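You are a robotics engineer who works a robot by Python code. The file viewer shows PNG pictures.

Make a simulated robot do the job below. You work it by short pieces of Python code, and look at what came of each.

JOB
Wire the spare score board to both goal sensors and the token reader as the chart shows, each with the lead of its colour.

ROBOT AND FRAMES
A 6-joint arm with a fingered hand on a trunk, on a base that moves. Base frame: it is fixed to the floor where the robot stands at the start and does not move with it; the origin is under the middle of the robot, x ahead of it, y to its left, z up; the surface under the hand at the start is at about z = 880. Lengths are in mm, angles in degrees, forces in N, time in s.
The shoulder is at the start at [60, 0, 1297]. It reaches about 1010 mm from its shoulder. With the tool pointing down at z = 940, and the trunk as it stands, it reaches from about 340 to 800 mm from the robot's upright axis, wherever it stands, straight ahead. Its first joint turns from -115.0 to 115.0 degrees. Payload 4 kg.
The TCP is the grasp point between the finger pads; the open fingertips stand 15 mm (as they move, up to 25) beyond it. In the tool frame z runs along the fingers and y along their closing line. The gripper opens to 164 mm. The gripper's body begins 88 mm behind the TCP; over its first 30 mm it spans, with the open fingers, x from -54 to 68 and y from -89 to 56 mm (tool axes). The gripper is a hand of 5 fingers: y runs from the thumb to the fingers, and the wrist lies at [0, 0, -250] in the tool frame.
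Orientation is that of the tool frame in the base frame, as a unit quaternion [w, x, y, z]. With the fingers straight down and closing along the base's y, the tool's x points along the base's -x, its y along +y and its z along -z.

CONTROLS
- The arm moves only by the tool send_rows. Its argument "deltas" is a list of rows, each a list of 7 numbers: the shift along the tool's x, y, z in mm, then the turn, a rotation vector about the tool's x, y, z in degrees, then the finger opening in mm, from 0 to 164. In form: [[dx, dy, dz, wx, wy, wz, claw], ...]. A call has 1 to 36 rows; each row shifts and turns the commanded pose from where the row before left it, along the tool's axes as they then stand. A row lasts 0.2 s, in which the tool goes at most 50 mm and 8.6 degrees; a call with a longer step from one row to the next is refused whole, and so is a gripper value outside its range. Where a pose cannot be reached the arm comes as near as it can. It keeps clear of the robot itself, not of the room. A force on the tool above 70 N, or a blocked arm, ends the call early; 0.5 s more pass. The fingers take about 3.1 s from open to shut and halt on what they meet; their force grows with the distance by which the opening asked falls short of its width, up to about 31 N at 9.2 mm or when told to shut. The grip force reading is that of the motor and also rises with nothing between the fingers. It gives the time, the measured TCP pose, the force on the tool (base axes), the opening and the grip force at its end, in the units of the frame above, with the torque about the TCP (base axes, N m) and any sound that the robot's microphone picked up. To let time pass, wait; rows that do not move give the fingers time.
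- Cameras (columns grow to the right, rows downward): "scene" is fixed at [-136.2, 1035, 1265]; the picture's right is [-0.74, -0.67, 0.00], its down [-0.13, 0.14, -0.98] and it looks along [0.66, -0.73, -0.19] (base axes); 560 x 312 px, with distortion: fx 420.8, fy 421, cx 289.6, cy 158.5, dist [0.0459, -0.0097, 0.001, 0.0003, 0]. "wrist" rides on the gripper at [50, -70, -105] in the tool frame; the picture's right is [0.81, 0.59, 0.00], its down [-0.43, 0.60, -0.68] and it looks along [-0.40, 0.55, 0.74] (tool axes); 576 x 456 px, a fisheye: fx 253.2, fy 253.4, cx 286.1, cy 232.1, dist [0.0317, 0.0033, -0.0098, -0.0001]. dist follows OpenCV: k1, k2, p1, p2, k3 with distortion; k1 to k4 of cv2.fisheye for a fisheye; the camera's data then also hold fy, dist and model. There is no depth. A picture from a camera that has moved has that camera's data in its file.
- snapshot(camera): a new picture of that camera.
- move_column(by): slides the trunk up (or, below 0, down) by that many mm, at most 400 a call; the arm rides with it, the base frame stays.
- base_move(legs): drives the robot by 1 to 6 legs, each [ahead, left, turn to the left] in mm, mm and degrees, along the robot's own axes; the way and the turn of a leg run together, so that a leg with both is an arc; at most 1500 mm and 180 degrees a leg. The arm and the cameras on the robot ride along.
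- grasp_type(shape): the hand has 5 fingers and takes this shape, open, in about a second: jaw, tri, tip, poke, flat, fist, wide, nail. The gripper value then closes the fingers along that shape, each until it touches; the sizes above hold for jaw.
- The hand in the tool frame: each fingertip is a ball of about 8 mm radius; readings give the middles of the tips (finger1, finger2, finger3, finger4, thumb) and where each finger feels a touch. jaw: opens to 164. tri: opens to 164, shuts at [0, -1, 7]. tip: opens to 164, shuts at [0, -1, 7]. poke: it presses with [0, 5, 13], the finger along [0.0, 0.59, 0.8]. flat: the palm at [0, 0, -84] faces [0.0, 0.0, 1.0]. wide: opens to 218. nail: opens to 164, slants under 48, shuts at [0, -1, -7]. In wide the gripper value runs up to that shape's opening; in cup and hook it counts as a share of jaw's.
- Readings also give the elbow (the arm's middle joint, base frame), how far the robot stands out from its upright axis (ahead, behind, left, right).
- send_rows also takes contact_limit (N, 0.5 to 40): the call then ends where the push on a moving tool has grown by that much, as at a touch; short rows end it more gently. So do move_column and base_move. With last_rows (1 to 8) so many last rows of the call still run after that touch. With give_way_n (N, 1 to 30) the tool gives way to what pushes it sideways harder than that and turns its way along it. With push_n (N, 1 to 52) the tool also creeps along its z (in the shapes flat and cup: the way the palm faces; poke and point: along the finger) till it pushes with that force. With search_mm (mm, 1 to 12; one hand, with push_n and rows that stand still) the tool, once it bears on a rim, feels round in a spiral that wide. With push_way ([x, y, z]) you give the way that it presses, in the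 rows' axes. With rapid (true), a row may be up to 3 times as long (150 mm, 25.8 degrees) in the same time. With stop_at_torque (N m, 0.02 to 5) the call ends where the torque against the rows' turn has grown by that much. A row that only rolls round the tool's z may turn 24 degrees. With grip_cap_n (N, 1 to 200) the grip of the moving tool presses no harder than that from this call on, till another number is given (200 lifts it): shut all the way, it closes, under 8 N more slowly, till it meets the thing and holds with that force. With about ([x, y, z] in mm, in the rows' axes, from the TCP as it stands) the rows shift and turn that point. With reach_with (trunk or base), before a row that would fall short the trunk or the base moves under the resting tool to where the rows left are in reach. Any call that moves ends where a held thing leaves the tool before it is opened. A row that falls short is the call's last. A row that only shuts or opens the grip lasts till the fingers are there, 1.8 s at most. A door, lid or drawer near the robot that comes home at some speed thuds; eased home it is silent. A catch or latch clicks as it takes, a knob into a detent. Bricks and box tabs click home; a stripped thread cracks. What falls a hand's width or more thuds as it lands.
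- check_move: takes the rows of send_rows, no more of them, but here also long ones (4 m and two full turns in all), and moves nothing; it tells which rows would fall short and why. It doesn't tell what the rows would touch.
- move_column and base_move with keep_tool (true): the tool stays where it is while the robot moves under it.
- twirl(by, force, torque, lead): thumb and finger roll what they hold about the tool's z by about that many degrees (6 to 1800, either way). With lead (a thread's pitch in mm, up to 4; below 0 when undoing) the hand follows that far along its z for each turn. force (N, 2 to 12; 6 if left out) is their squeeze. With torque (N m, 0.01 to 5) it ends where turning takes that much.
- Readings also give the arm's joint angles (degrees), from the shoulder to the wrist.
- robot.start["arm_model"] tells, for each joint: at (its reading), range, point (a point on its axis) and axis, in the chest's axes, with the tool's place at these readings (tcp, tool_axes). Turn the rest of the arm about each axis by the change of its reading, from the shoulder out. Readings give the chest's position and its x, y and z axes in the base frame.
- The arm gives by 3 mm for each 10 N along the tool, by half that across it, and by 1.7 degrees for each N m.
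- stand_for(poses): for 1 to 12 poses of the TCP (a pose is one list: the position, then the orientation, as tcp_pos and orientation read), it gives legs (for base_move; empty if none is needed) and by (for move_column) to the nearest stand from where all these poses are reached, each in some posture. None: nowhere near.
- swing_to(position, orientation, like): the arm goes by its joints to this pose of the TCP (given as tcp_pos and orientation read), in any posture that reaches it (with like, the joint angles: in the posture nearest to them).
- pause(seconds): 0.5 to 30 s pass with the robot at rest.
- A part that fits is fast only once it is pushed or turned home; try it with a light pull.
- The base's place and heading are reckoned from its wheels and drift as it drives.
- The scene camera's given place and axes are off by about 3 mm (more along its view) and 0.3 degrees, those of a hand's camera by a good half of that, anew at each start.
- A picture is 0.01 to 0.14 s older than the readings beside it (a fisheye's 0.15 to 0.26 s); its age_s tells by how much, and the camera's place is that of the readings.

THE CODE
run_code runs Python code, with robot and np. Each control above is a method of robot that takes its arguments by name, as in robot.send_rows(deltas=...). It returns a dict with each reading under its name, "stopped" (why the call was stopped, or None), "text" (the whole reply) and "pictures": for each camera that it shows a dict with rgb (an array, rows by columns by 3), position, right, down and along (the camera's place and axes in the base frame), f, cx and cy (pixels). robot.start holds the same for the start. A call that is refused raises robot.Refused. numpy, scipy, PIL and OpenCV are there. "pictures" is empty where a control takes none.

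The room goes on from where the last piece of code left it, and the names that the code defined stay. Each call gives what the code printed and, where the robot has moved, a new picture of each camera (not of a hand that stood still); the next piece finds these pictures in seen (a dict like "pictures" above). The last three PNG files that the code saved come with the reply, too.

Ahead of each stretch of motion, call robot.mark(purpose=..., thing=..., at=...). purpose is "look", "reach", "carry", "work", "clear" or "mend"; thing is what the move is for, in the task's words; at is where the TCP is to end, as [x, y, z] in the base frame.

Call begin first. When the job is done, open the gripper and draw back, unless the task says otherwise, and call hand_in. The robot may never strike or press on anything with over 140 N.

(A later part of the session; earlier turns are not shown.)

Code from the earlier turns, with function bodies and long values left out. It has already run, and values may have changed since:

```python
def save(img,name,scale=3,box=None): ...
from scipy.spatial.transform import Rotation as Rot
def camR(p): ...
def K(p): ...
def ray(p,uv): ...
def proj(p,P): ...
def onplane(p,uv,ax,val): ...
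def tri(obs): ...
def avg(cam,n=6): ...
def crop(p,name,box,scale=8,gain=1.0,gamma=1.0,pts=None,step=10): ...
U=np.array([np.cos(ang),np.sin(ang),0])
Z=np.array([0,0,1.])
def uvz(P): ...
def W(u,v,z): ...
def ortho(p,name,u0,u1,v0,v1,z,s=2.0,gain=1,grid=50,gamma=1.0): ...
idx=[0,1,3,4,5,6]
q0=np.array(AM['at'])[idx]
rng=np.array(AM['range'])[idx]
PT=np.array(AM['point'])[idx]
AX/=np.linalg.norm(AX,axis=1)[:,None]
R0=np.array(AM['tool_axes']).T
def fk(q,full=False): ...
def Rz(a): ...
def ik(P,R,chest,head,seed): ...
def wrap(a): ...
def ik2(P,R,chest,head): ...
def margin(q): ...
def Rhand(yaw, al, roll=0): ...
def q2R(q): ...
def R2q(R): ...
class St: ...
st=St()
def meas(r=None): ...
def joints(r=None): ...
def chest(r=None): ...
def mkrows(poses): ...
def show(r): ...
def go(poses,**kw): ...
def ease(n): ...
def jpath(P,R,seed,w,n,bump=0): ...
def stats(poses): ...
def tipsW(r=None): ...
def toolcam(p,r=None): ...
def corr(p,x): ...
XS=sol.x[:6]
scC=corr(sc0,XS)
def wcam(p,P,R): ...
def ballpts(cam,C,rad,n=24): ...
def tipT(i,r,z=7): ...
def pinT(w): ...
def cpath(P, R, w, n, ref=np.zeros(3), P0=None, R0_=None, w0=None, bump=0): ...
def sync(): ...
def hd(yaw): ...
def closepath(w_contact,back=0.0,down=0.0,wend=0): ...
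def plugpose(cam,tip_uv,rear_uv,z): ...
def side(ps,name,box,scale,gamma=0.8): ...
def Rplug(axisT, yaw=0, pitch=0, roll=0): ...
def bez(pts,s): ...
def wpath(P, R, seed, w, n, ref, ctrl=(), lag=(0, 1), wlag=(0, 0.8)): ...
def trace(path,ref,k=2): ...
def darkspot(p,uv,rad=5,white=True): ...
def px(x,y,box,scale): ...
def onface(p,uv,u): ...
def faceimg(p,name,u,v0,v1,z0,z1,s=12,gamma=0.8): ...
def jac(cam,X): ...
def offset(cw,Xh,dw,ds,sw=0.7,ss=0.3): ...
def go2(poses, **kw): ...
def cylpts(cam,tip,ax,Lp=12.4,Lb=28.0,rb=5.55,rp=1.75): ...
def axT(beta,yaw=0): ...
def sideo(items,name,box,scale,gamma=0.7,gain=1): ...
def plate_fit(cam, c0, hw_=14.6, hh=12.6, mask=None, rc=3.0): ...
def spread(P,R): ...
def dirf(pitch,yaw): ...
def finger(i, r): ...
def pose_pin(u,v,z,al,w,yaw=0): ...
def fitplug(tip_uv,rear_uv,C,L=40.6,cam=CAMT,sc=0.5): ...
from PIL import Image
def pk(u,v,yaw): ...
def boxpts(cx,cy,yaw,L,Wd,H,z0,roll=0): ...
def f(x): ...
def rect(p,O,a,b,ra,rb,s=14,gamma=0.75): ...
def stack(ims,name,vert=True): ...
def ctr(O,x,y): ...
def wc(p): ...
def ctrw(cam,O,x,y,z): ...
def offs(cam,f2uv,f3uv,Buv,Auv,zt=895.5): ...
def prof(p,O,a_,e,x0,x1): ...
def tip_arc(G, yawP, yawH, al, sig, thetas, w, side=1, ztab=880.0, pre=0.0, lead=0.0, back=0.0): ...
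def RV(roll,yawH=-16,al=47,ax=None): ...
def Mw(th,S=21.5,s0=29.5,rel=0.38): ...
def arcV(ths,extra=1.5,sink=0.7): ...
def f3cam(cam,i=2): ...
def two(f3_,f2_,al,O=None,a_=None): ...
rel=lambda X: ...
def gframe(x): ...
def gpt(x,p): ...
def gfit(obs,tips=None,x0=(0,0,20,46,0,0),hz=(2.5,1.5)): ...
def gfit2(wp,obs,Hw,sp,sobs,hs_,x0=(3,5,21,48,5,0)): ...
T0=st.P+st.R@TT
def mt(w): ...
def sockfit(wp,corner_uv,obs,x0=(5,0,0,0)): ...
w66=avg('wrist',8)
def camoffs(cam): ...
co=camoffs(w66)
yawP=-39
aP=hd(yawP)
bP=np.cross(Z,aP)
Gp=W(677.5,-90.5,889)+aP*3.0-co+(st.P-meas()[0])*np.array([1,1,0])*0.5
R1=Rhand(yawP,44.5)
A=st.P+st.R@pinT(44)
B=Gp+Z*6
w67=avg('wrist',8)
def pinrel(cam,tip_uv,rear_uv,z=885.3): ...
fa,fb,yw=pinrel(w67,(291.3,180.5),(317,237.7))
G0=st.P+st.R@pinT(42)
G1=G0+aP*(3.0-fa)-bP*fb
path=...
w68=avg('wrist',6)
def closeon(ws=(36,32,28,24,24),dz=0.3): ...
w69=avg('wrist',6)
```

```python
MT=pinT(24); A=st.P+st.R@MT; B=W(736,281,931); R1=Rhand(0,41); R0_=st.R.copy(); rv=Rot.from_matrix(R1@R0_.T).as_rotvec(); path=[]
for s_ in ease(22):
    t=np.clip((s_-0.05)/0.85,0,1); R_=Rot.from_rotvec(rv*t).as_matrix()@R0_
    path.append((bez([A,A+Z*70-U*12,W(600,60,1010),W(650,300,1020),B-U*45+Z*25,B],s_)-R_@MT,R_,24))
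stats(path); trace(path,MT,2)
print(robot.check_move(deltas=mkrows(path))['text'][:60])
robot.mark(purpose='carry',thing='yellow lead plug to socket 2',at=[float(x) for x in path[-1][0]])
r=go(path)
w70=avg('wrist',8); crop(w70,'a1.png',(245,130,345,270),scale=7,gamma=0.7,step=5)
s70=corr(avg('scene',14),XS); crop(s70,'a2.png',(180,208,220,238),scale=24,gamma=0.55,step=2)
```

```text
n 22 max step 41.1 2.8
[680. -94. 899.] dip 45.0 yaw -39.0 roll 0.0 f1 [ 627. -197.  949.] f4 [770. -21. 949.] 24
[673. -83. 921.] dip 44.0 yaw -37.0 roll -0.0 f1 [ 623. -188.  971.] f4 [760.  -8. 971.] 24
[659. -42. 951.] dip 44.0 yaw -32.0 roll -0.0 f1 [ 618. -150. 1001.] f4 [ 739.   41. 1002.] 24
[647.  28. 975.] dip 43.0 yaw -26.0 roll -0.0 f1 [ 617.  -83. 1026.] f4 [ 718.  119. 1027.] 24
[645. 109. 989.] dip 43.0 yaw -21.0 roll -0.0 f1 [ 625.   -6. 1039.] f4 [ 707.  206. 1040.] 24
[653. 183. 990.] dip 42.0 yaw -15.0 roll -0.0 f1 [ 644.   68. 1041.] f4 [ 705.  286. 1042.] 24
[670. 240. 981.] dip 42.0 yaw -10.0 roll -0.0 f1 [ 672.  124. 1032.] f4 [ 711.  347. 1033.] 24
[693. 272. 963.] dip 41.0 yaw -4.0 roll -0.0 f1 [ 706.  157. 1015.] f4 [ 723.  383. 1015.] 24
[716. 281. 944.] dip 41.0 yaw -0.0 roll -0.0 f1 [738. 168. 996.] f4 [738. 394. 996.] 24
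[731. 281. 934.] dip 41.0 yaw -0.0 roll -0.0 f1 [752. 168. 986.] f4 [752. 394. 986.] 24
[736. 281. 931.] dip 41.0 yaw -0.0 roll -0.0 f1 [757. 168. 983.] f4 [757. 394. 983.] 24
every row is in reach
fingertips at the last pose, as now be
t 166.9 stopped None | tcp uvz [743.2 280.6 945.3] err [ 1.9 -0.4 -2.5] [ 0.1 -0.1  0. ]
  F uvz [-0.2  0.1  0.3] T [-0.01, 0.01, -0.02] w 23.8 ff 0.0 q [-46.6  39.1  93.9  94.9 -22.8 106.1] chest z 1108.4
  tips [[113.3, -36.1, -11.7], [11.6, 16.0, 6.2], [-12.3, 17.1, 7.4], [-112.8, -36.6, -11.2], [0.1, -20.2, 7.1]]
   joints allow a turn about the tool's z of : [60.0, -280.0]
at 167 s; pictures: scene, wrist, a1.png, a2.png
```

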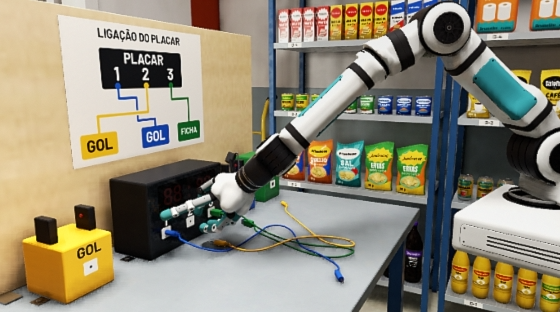

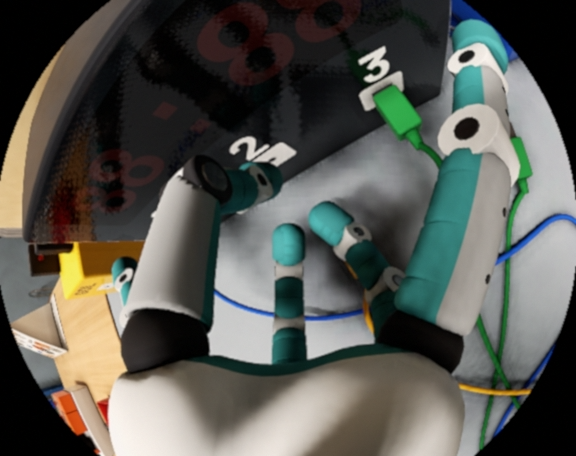

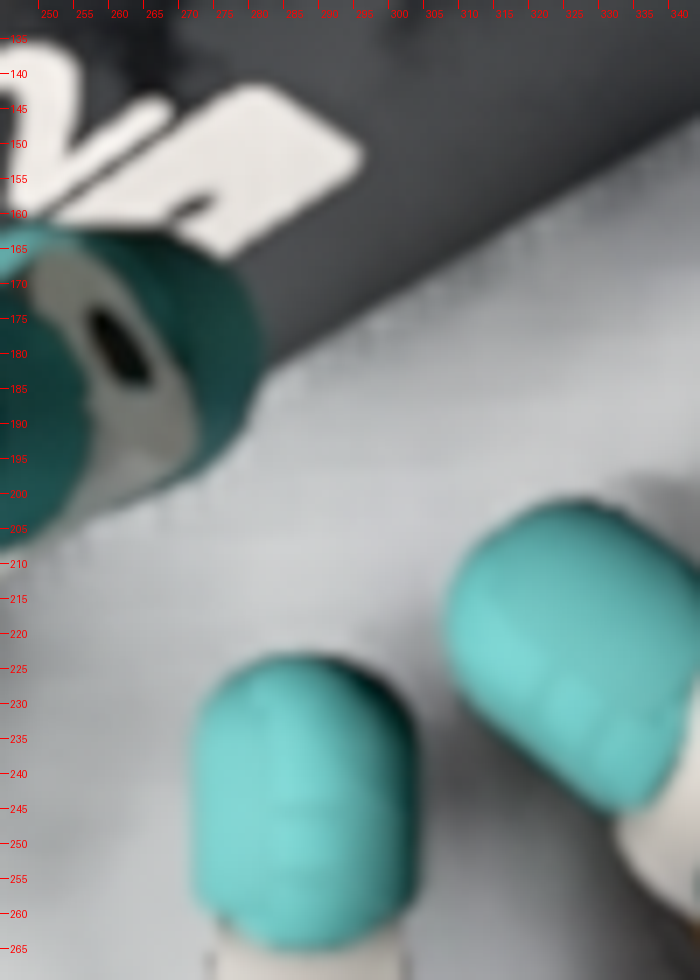

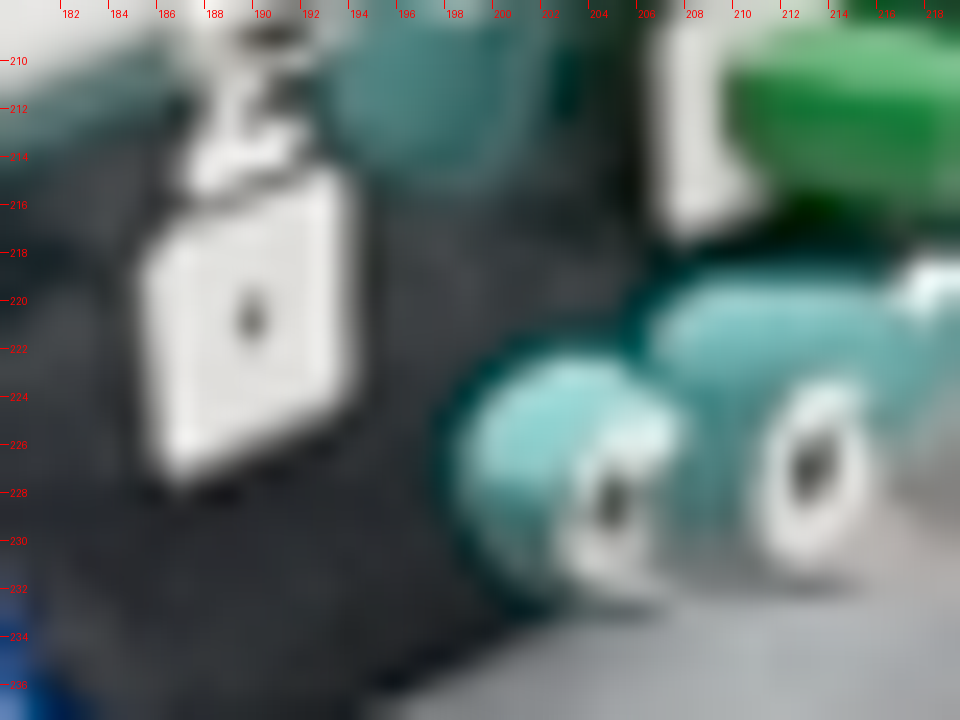

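```python
import inspect
ps=robot.snapshot(camera='scene')['pictures']['scene']; pw=robot.snapshot(camera='wrist')['pictures']['wrist']
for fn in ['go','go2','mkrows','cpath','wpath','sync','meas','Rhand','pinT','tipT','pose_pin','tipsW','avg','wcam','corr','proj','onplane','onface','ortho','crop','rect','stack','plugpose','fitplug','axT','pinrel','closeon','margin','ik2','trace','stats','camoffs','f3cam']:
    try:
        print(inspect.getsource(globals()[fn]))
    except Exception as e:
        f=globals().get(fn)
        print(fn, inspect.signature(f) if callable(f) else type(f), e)
```

```text
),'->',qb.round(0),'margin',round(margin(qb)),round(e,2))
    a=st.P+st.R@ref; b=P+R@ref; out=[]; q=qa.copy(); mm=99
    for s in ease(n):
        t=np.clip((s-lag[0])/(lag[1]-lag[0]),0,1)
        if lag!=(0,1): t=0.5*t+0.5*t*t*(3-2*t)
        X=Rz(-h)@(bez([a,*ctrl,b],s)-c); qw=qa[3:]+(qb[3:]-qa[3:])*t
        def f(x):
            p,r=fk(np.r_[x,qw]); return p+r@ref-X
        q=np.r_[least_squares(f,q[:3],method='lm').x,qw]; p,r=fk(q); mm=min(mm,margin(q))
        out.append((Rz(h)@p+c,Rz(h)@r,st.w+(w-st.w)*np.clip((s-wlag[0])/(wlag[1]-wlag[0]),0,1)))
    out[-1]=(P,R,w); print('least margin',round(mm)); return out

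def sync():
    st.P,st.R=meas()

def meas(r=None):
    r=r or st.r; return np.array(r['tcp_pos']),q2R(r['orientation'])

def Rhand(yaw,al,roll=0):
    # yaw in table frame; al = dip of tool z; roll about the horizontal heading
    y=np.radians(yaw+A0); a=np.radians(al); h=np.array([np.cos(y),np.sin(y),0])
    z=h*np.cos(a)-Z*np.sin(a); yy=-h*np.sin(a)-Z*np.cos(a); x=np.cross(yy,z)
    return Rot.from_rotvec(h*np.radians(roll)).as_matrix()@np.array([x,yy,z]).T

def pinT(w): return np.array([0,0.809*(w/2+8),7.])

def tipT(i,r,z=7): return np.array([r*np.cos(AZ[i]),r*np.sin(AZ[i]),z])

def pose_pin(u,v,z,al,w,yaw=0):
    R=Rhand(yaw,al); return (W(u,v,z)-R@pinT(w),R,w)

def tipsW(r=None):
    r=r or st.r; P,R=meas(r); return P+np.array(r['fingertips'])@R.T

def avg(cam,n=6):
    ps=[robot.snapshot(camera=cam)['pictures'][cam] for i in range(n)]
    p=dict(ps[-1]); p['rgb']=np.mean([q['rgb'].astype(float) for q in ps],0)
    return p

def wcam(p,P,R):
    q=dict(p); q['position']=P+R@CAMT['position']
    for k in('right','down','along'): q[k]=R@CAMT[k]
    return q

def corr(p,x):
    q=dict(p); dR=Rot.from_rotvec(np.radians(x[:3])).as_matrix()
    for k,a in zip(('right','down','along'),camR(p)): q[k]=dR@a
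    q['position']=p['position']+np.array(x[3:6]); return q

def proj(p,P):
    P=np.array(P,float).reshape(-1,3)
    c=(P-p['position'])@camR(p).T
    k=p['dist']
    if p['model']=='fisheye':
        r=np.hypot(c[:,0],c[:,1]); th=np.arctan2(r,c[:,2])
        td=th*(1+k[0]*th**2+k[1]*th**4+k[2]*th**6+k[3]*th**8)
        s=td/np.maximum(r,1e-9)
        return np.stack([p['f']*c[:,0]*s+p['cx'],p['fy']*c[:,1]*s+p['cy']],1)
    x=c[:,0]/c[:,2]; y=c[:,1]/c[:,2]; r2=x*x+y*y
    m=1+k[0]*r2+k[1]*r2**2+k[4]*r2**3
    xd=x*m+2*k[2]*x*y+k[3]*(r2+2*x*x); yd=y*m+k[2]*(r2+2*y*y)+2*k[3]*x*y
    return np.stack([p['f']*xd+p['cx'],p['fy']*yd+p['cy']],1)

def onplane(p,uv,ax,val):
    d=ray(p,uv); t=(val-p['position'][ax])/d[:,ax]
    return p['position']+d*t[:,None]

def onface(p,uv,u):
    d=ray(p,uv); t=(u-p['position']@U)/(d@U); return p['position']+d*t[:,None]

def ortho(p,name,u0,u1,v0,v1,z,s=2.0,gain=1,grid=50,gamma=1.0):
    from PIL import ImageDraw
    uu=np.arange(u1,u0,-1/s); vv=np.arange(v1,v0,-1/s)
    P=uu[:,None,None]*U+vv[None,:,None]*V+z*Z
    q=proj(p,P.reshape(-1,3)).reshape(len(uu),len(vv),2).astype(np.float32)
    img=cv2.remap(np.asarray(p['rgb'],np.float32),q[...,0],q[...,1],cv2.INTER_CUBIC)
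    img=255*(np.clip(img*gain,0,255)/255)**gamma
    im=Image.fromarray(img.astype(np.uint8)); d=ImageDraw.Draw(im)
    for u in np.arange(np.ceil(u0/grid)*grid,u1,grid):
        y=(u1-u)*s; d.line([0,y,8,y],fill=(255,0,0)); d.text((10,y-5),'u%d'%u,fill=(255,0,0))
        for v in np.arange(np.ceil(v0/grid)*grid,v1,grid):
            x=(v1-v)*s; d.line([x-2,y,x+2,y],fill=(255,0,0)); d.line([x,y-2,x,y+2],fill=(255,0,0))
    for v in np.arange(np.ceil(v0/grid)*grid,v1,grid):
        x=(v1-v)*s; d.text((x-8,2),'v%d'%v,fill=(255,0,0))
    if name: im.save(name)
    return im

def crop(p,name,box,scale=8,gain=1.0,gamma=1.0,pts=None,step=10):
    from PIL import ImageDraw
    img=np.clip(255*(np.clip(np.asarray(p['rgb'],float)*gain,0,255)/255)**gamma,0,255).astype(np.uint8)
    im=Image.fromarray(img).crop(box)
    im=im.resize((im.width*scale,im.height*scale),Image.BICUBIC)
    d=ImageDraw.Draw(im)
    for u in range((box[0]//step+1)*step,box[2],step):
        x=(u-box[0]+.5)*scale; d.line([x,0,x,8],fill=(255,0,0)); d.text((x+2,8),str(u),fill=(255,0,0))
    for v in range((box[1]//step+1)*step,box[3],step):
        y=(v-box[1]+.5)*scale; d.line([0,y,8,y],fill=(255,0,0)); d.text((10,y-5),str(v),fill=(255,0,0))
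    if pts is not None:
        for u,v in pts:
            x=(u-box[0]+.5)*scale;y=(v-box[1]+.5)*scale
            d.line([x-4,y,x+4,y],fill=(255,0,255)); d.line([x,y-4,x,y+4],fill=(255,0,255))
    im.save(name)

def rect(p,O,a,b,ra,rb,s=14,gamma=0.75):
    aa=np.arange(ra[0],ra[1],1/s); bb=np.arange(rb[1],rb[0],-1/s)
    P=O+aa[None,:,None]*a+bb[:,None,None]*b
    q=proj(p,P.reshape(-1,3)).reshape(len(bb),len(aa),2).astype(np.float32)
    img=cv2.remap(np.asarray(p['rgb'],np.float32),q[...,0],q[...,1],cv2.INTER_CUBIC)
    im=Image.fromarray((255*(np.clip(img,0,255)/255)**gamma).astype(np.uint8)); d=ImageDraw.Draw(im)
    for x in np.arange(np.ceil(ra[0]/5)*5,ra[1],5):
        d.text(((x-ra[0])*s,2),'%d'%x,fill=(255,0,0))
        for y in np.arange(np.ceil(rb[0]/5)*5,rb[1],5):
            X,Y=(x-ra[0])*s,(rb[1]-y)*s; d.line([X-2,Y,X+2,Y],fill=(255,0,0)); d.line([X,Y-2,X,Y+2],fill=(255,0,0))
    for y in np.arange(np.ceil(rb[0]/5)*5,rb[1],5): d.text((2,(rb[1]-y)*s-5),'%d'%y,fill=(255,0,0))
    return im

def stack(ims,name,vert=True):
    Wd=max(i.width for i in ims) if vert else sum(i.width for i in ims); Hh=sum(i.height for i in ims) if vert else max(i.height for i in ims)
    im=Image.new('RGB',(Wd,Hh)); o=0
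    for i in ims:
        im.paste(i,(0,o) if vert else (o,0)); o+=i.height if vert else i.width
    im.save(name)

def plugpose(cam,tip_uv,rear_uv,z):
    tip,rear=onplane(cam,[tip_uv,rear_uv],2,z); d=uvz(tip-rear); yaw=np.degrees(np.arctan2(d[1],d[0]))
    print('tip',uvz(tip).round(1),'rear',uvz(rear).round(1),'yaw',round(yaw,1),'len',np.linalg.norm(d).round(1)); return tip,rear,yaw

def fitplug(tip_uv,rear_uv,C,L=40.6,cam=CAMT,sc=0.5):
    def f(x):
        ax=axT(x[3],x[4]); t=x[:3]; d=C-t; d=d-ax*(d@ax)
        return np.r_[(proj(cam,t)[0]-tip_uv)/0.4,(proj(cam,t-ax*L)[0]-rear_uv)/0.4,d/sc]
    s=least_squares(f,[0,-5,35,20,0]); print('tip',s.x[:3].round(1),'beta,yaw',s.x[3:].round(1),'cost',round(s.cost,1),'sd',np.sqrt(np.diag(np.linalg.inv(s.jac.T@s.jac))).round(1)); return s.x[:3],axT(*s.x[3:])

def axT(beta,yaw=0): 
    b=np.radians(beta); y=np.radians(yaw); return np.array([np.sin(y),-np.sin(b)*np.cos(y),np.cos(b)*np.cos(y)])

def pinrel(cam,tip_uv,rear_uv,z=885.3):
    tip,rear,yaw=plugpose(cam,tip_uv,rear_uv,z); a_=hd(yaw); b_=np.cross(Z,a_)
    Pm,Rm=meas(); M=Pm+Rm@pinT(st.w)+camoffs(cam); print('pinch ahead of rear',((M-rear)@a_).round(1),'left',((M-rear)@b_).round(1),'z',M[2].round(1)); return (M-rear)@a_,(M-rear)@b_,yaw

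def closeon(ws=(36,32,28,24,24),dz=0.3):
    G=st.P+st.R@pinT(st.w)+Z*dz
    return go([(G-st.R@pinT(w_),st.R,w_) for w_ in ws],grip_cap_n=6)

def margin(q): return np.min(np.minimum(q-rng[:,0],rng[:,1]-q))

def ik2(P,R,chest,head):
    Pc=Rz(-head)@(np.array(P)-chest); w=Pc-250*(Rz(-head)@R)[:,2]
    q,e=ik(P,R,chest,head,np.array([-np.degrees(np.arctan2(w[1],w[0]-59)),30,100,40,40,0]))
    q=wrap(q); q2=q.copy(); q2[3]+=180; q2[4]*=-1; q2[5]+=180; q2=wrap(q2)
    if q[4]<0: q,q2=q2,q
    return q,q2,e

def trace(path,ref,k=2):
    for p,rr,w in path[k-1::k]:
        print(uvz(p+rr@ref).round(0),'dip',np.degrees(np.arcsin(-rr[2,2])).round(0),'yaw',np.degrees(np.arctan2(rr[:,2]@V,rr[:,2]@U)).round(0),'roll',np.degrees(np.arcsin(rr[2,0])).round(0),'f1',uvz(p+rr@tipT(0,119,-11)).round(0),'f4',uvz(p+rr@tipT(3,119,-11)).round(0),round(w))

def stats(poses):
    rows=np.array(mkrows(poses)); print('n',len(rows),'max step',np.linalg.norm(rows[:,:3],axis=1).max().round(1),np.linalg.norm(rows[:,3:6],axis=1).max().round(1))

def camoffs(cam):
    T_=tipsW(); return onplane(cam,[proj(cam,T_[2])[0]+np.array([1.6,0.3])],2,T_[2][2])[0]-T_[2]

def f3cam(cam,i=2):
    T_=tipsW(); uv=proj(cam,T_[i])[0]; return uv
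at 167 s; pictures: none, as the robot has not moved
```

```python
sa=avg('scene',10); wa=avg('wrist',8)
crop(sa,'s.png',(170,195,290,275),scale=9,gamma=0.8)
Image.fromarray(np.clip(255*(wa['rgb']/255)**0.8,0,255).astype(np.uint8)).resize((1152,912),Image.BICUBIC).save('w.png')
print(scC.keys() if isinstance(scC,dict) else scC, XS)
```

```text
dict_keys(['position', 'right', 'down', 'along', 'f', 'cx', 'cy', 'fy', 'dist', 'model', 'age_s', 'rgb']) [-0.17677574  0.16791228 -0.14691022  0.21445251 -3.00281542 -1.57466087]
at 167 s; pictures: s.png, w.png
```

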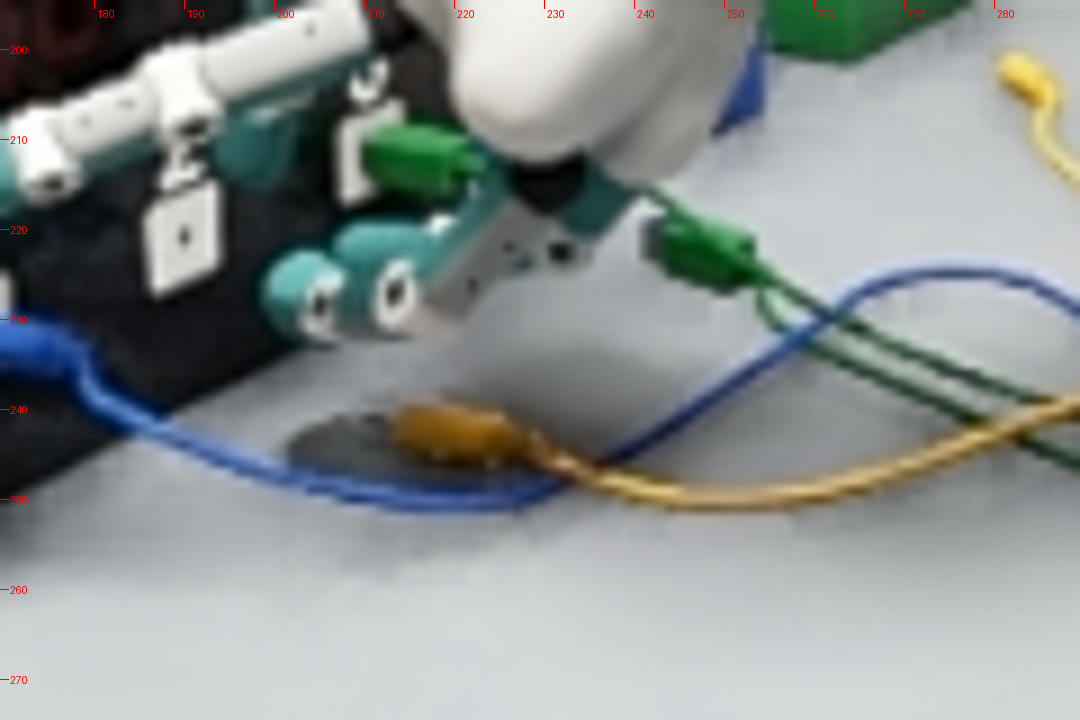

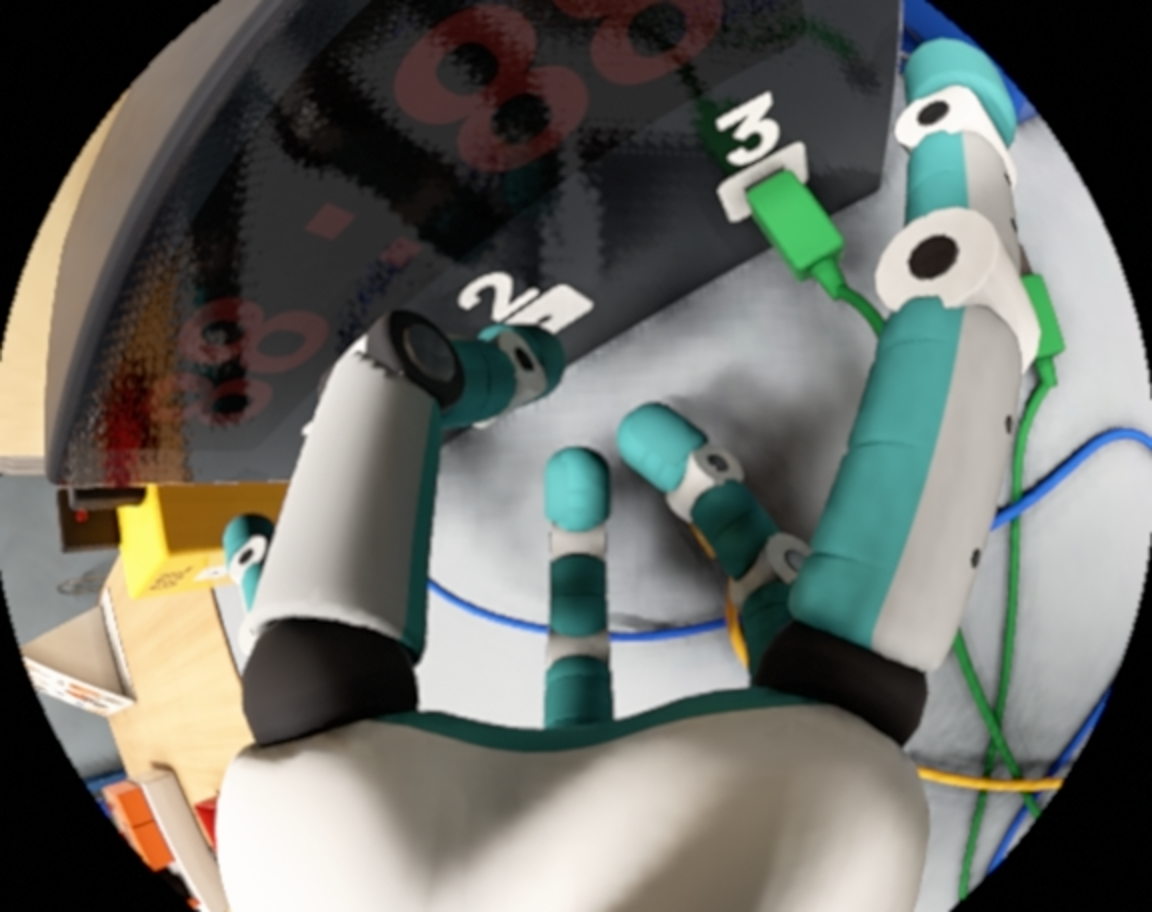

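```python
sc=corr(sa,XS)
crop(sa,'s.png',(200,230,245,258),scale=22,gamma=0.6,step=5)
im=ortho(sc,'o.png',620,760,200,360,885.3,s=6,grid=20,gamma=0.7)
crop(wa,'w.png',(320,240,400,350),scale=9,gamma=0.6)
print(st.r['fingertips']); print([uvz(t).round(1) for t in tipsW()])
```

```text
[[113.3, -36.1, -11.7], [11.6, 16.0, 6.2], [-12.3, 17.1, 7.4], [-112.8, -36.6, -11.2], [0.1, -20.2, 7.1]]
[array([758. , 167.2, 980. ]), array([737.4, 269. , 929.1]), array([737.6, 292.9, 927.6]), array([758.7, 393.3, 980.5]), array([761.8, 280.5, 955.9])]
at 167 s; pictures: s.png, o.png, w.png
```

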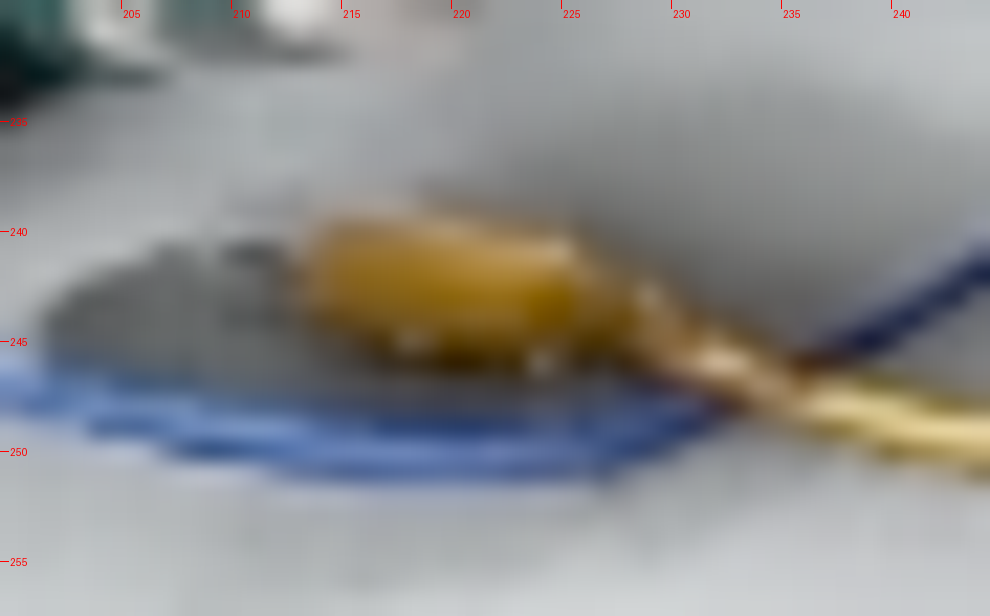

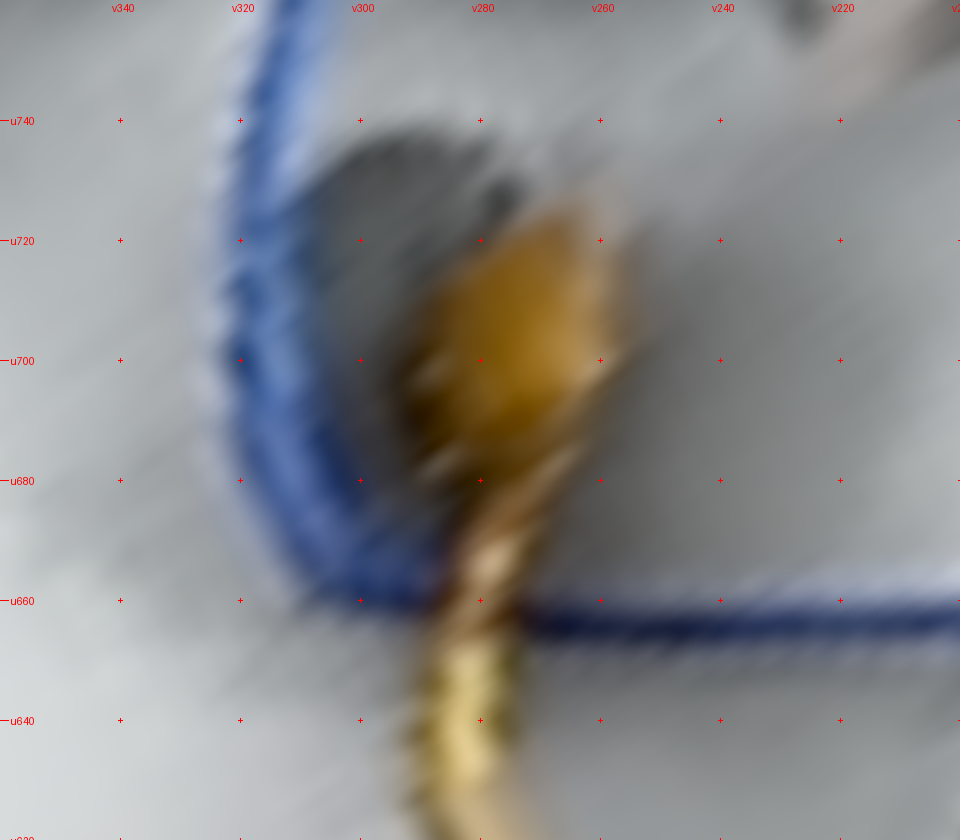

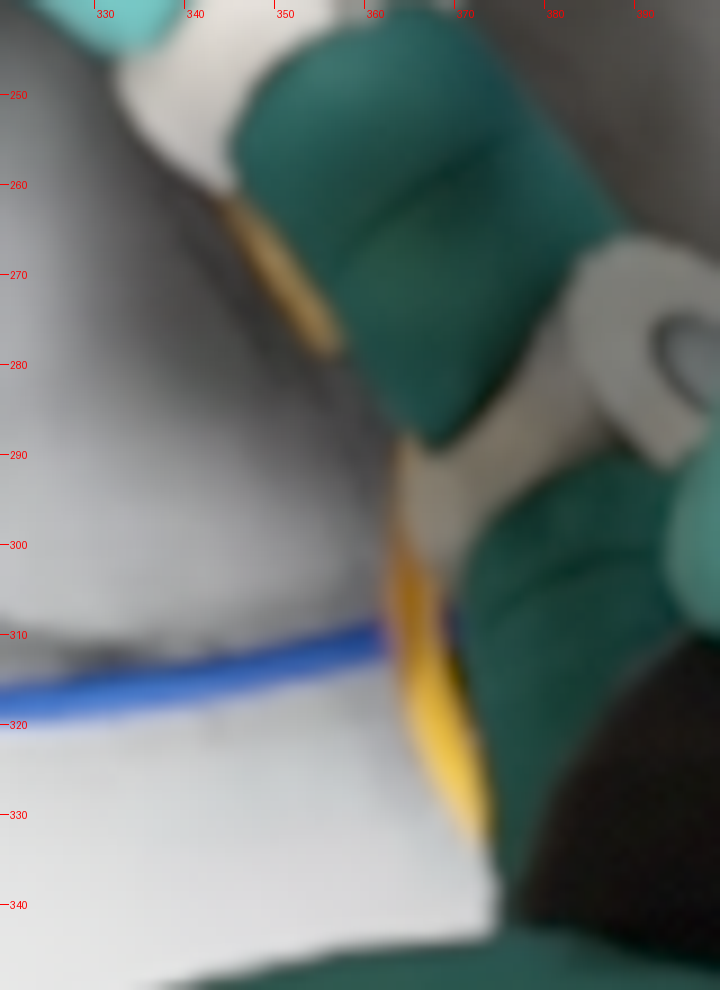

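```python
robot.mark(purpose='mend',thing='yellow lead plug',at=list(map(float,pose_pin(694,275,889,44.5,40)[0])))
P,R,w=pose_pin(692,275,901,44.5,42)
path=cpath(P,R,42,7,ref=pinT(42))
path=[(p,r,min(42,24+6*(i+1))) for i,(p,r,w) in enumerate(path)]
stats(path); trace(path,pinT(42))
r=go(path,grip_cap_n=200)
wa=avg('wrist',6); cam=wcam(wa,*meas())
crop(wa,'w.png',(250,170,390,310),scale=7,gamma=0.65)
print([uvz(t).round(1) for t in tipsW()])
```

```text
n 7 max step 8.7 0.7
[723. 280. 920.] dip 42.0 yaw -0.0 roll -0.0 f1 [749. 167. 977.] f4 [749. 393. 977.] 36
[708. 277. 911.] dip 43.0 yaw -0.0 roll -0.0 f1 [736. 164. 967.] f4 [736. 391. 967.] 42
[694. 275. 902.] dip 44.0 yaw 0.0 roll -0.0 f1 [723. 162. 958.] f4 [723. 389. 958.] 42
t 168.7 stopped None | tcp uvz [703.  276.2 920.4] err [-0.4  1.2 -2.2] [ 0.2 -0.1  0.1]
  F uvz [0.3 0.4 0.7] T [0.01, -0.03, -0.01] w 41.4 ff 0.0 q [-47.7  37.  100.1  94.5 -22.2 108.8] chest z 1108.4
  tips [[113.3, -36.1, -11.7], [17.6, 23.5, 6.0], [-16.9, 23.2, 6.4], [-112.8, -36.6, -11.2], [0.4, -28.6, 6.5]]
   joints allow a turn about the tool's z of : [60.0, -280.0]
[array([720. , 162.9, 954.1]), array([690.9, 258.7, 899.4]), array([691.4, 293.2, 899.4]), array([720.5, 389. , 954.6]), array([727.7, 275.8, 936.3])]
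at 169 s; pictures: scene, wrist, w.png
```

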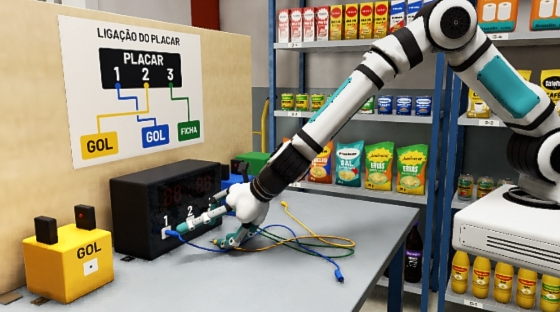

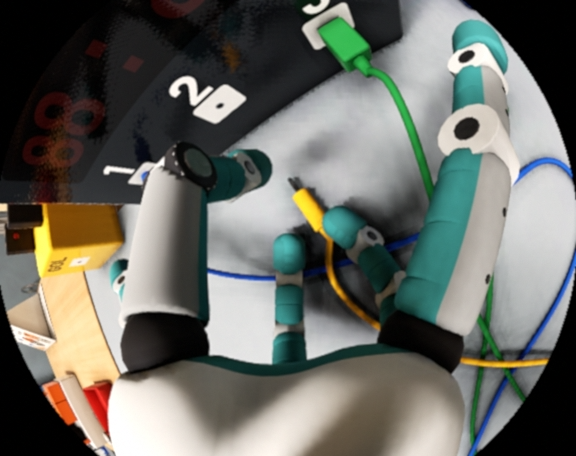

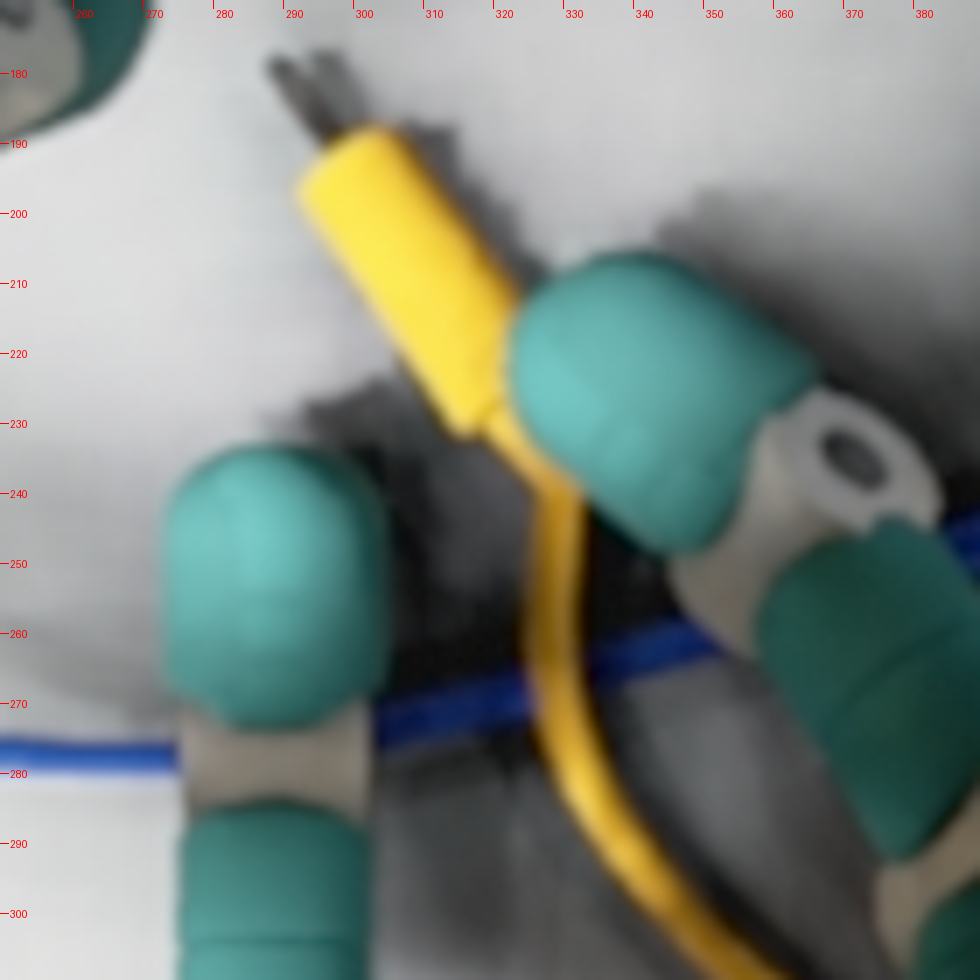

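```python
print(pinrel(cam,(288.5,178.3),(320.3,226.5)))
print(camoffs(cam), uvz(camoffs(cam)))
T_=tipsW(); print(proj(cam,T_[1]),proj(cam,T_[2]))
```

```text
tip [734.6 277.7 885.3] rear [694.8 272.2 885.3] yaw 7.9 len 40.1
pinch ahead of rear -3.4 left 3.7 z 898.7
(np.float64(-3.3543348218238425), np.float64(3.665416272972174), np.float64(7.86842047302359))
[-0.34835593 -1.06174938  0.        ] [-0.62380238 -0.92711067  0.        ]
[[335.72018153 223.03892272]] [[287.40489867 246.65425794]]
at 169 s; pictures: none, as the robot has not moved
```

```python
a_=hd(7.9); b_=np.cross(Z,a_)
G=st.P+st.R@pinT(st.w)+a_*8.6-b_*3.9
R=Rhand(4,44.5)
c,h=chest(); q,e=ik(G-R@pinT(40),R,c,h,joints()); print(q.round(0),margin(q),e)
G1=G-Z*4
path=cpath(G1-R@pinT(41),R,41,3,ref=pinT(41))
r=go(path)
wa=avg('wrist',6); cam=wcam(wa,*meas())
crop(wa,'w.png',(250,170,390,310),scale=7,gamma=0.65)
print([uvz(t).round(1) for t in tipsW()])
```

```text
[ 21.  87.  12. 122. -38.  63.] 9.784590263732255 433.3399010566027
t 169.8 stopped None | tcp uvz [712.4 273.9 914.3] err [ 0.2  0.8 -4.1] [ 0.1 -0.3 -0.1]
  F uvz [-0.2 -0.1  0.4] T [0.01, 0.0, 0.0] w 41.5 ff 0.1 q [-45.9  37.8  99.9  88.7 -18.4 110.4] chest z 1108.4
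  tips [[113.3, -36.1, -11.7], [16.9, 22.6, 5.8], [-16.9, 23.2, 6.4], [-112.8, -36.6, -11.2], [0.4, -28.6, 6.5]]
   joints allow a turn about the tool's z of : [60.0, -280.0]
[array([736.9, 162. , 948.4]), array([701.9, 256.2, 894.1]), array([699.6, 290. , 893.2]), array([722. , 387.7, 948.3]), array([736.9, 275.2, 930.3])]
at 170 s; pictures: scene, wrist, w.png
```

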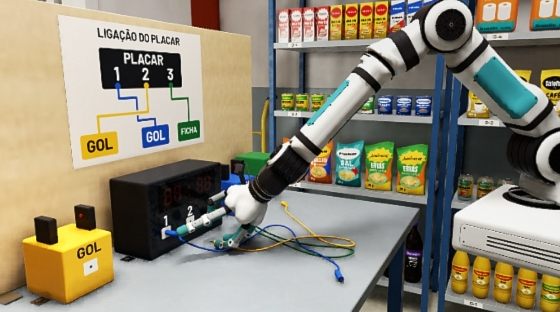

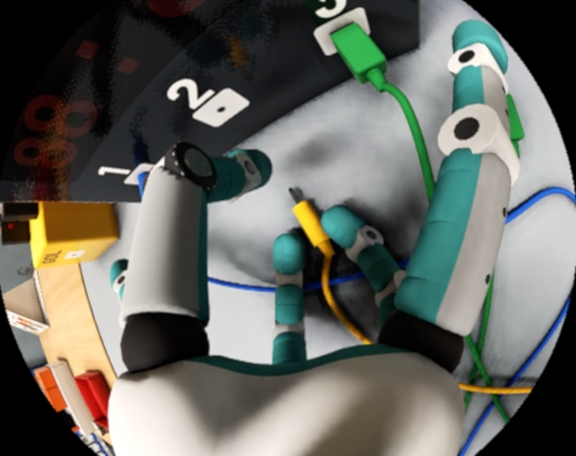

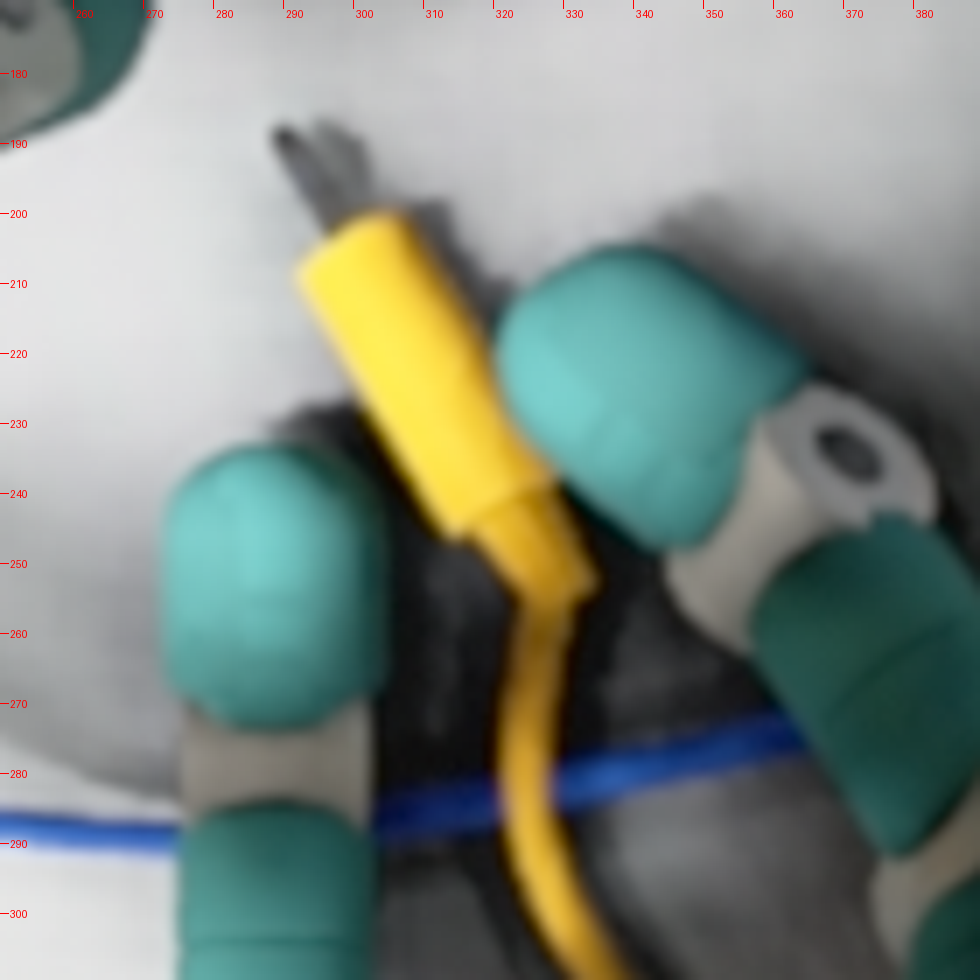

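```python
print(pinrel(cam,(289.5,188.5),(320.5,240.5)))
```

```text
tip [735.1 277.3 885.3] rear [695.8 270.6 885.3] yaw 9.6 len 39.9
pinch ahead of rear 5.2 left 0.7 z 892.9
(np.float64(5.173028474507006), np.float64(0.6777123576690877), np.float64(9.598439061445216))
at 170 s; pictures: none, as the robot has not moved
```

```python
print(PT,AX,q0,T0,R0, rng, idx)
print(robot.start['arm_model'])
c,h=chest(); print(c,h,joints())
p_,r_=fk(joints()); print(Rz(h)@p_+c, meas()[0])
```

```text
[[ 59.   -0.8 -99.6]
 [ 59.   -0.9   0.4]
 [ 94.8  -7.6 353.4]
 [226.9 -31.4 338.4]
 [475.7 -76.2 230.5]
 [475.8 -76.2 160.5]] [[ 0.0008      0.0007     -0.99999944]
 [ 0.17750358  0.98411983  0.00080002]
 [ 0.17750358  0.98411983  0.00080002]
 [ 0.90512004 -0.16290361 -0.3927087 ]
 [ 0.17750359  0.9841199   0.00070001]
 [ 0.0008      0.0006     -0.9999995 ]] [  10.22   -0.37  113.53   -0.01   66.84 -100.22] [684.14887138 399.9284256  924.21830856] [[-1.      0.      0.0008]
 [ 0.      1.      0.0006]
 [-0.0008  0.0006 -1.    ]] [[-112.  112.]
 [ -18.  155.]
 [   2.  147.]
 [-164.  164.]
 [ -81.   81.]
 [-172.  172.]] [0, 1, 3, 4, 5, 6]
{'at': [10.22, -0.37, 0.0, 113.53, -0.01, 66.84, -100.22], 'range': [[-112.0, 112.0], [-18.0, 155.0], [0.0, 0.0], [2.0, 147.0], [-164.0, 164.0], [-81.0, 81.0], [-172.0, 172.0]], 'point': [[59.0, -0.8, -99.6], [59.0, -0.9, 0.4], [58.2, -0.8, 106.2], [94.8, -7.6, 353.4], [226.9, -31.4, 338.4], [475.7, -76.2, 230.5], [475.8, -76.2, 160.5]], 'axis': [[0.0008, 0.0007, -1.0], [0.1775, 0.9841, 0.0008], [0.0, 0.0, 0.0], [0.1775, 0.9841, 0.0008], [0.9051, -0.1629, -0.3927], [0.1775, 0.9841, 0.0007], [0.0008, 0.0006, -1.0]], 'slides': [False, False, False, False, False, False, False], 'tcp': [475.9, -76.1, -19.5], 'tool_axes': [[-1.0, 0.0, -0.0008], [0.0, 1.0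, 0.0006], [0.0008, 0.0006, -1.0]]}
[   0.9    3.2 1108.4] -0.0 [-45.9  37.8  99.9  88.7 -18.4 110.4]
[-410.13832356  312.95550297 1232.63445557] [611.1 457.2 914.3]
at 170 s; pictures: none, as the robot has not moved
```

```python
T0=np.array([475.9,-76.1,-19.5])
def fk(q,full=False,PT=PT.copy(),AX=AX.copy(),q0=q0.copy(),T0=T0.copy(),R0=R0.copy()):
    R=np.eye(3); t=np.zeros(3); pts=[]
    for i in range(6):
        pts.append(R@PT[i]+t)
        Ri=Rot.from_rotvec(AX[i]*np.radians(q[i]-q0[i])).as_matrix()
        t=t+R@(PT[i]-Ri@PT[i]); R=R@Ri
    if full: return R@T0+t,R@R0,pts
    return R@T0+t,R@R0
p_,r_=fk(joints()); print(Rz(h)@p_+c, meas()[0])
b_=np.cross(Z,hd(9))
r=go2([(st.P-Z*2.5-b_*0.6,st.R,40),(st.P-Z*5-b_*0.6,st.R,40),(st.P-Z*7-b_*0.6,st.R,40)],contact_limit=2.5)
print([uvz(t).round(1) for t in tipsW()])
```

```text
[609.95589119 456.42416737 917.35769508] [611.1 457.2 914.3]
t 171.1 stopped stopped in row 3: the force on the tool changed by as much as was asked; the commanded pose now lies on the row's line, as far along as the tool got | tcp uvz [713.6 274.1 909.1] err [ 1.4  1.6 -2.3] [ 0.2 -0.2 -0.1]
  F uvz [-1.3 -0.8  2.8] T [-0.03, 0.04, -0.01] w 38.7 ff 0.1 q [-45.9  38.5  99.5  87.7 -18.4 111.5] chest z 1108.4
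  tips [[113.3, -36.1, -11.7], [17.4, 21.7, 6.6], [-16.6, 23.3, 6.9], [-112.8, -36.6, -11.2], [0.6, -28.1, 8.0]]
   touch : [None, [16.3, 29.9, 13.1], [-15.7, 29.7, 11.8], None, None]
   joints allow a turn about the tool's z of : [60.0, -280.0]
   stopped in row 3 : the force on the tool changed by as much as was asked; the commanded pose now lies on the row's line, as far along as the tool got
[array([738.1, 162.1, 942.9]), array([704.4, 256. , 888.9]), array([701.2, 289.9, 887.6]), array([723.5, 387.7, 943.3]), array([739. , 275.2, 923.6])]
at 171 s; pictures: scene, wrist
```

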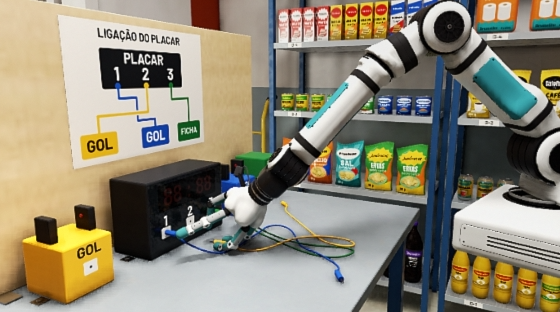

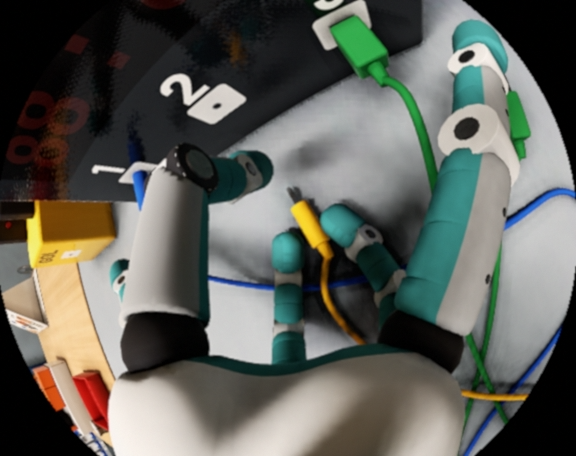

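```python
r=closeon(ws=(35,30,26,22,22),dz=0.2)
wa=avg('wrist',6); cam=wcam(wa,*meas())
crop(wa,'w.png',(250,160,390,300),scale=7,gamma=0.65)
print([uvz(t).round(1) for t in tipsW()])
```

```text
t 172.6 stopped None | tcp uvz [706.8 273.4 905.1] err [-0.4  1.2 -3.1] [ 0.2 -0.2 -0.1]
  F uvz [-0.2  1.4  1.1] T [-0.03, 0.05, 0.0] w 22.1 ff 0.1 q [-46.2  38.4 100.7  84.7 -18.6 114.9] chest z 1108.4
  tips [[110.2, -36.4, -7.5], [11.1, 14.3, 5.7], [-11.8, 15.3, 7.7], [-112.7, -36.7, -9.8], [0.4, -17.8, 7.6]]
   touch : [None, [7.3, 18.5, 7.6], [-6.3, 16.1, 7.4], None, None]
   joints allow a turn about the tool's z of : [60.0, -290.0]
[array([734.3, 164.8, 936.2]), array([701.7, 261.9, 890.9]), array([700.8, 284.8, 888.8]), array([717.7, 387. , 938.4]), array([724.7, 274.2, 912.5])]
at 173 s; pictures: scene, wrist, w.png
```

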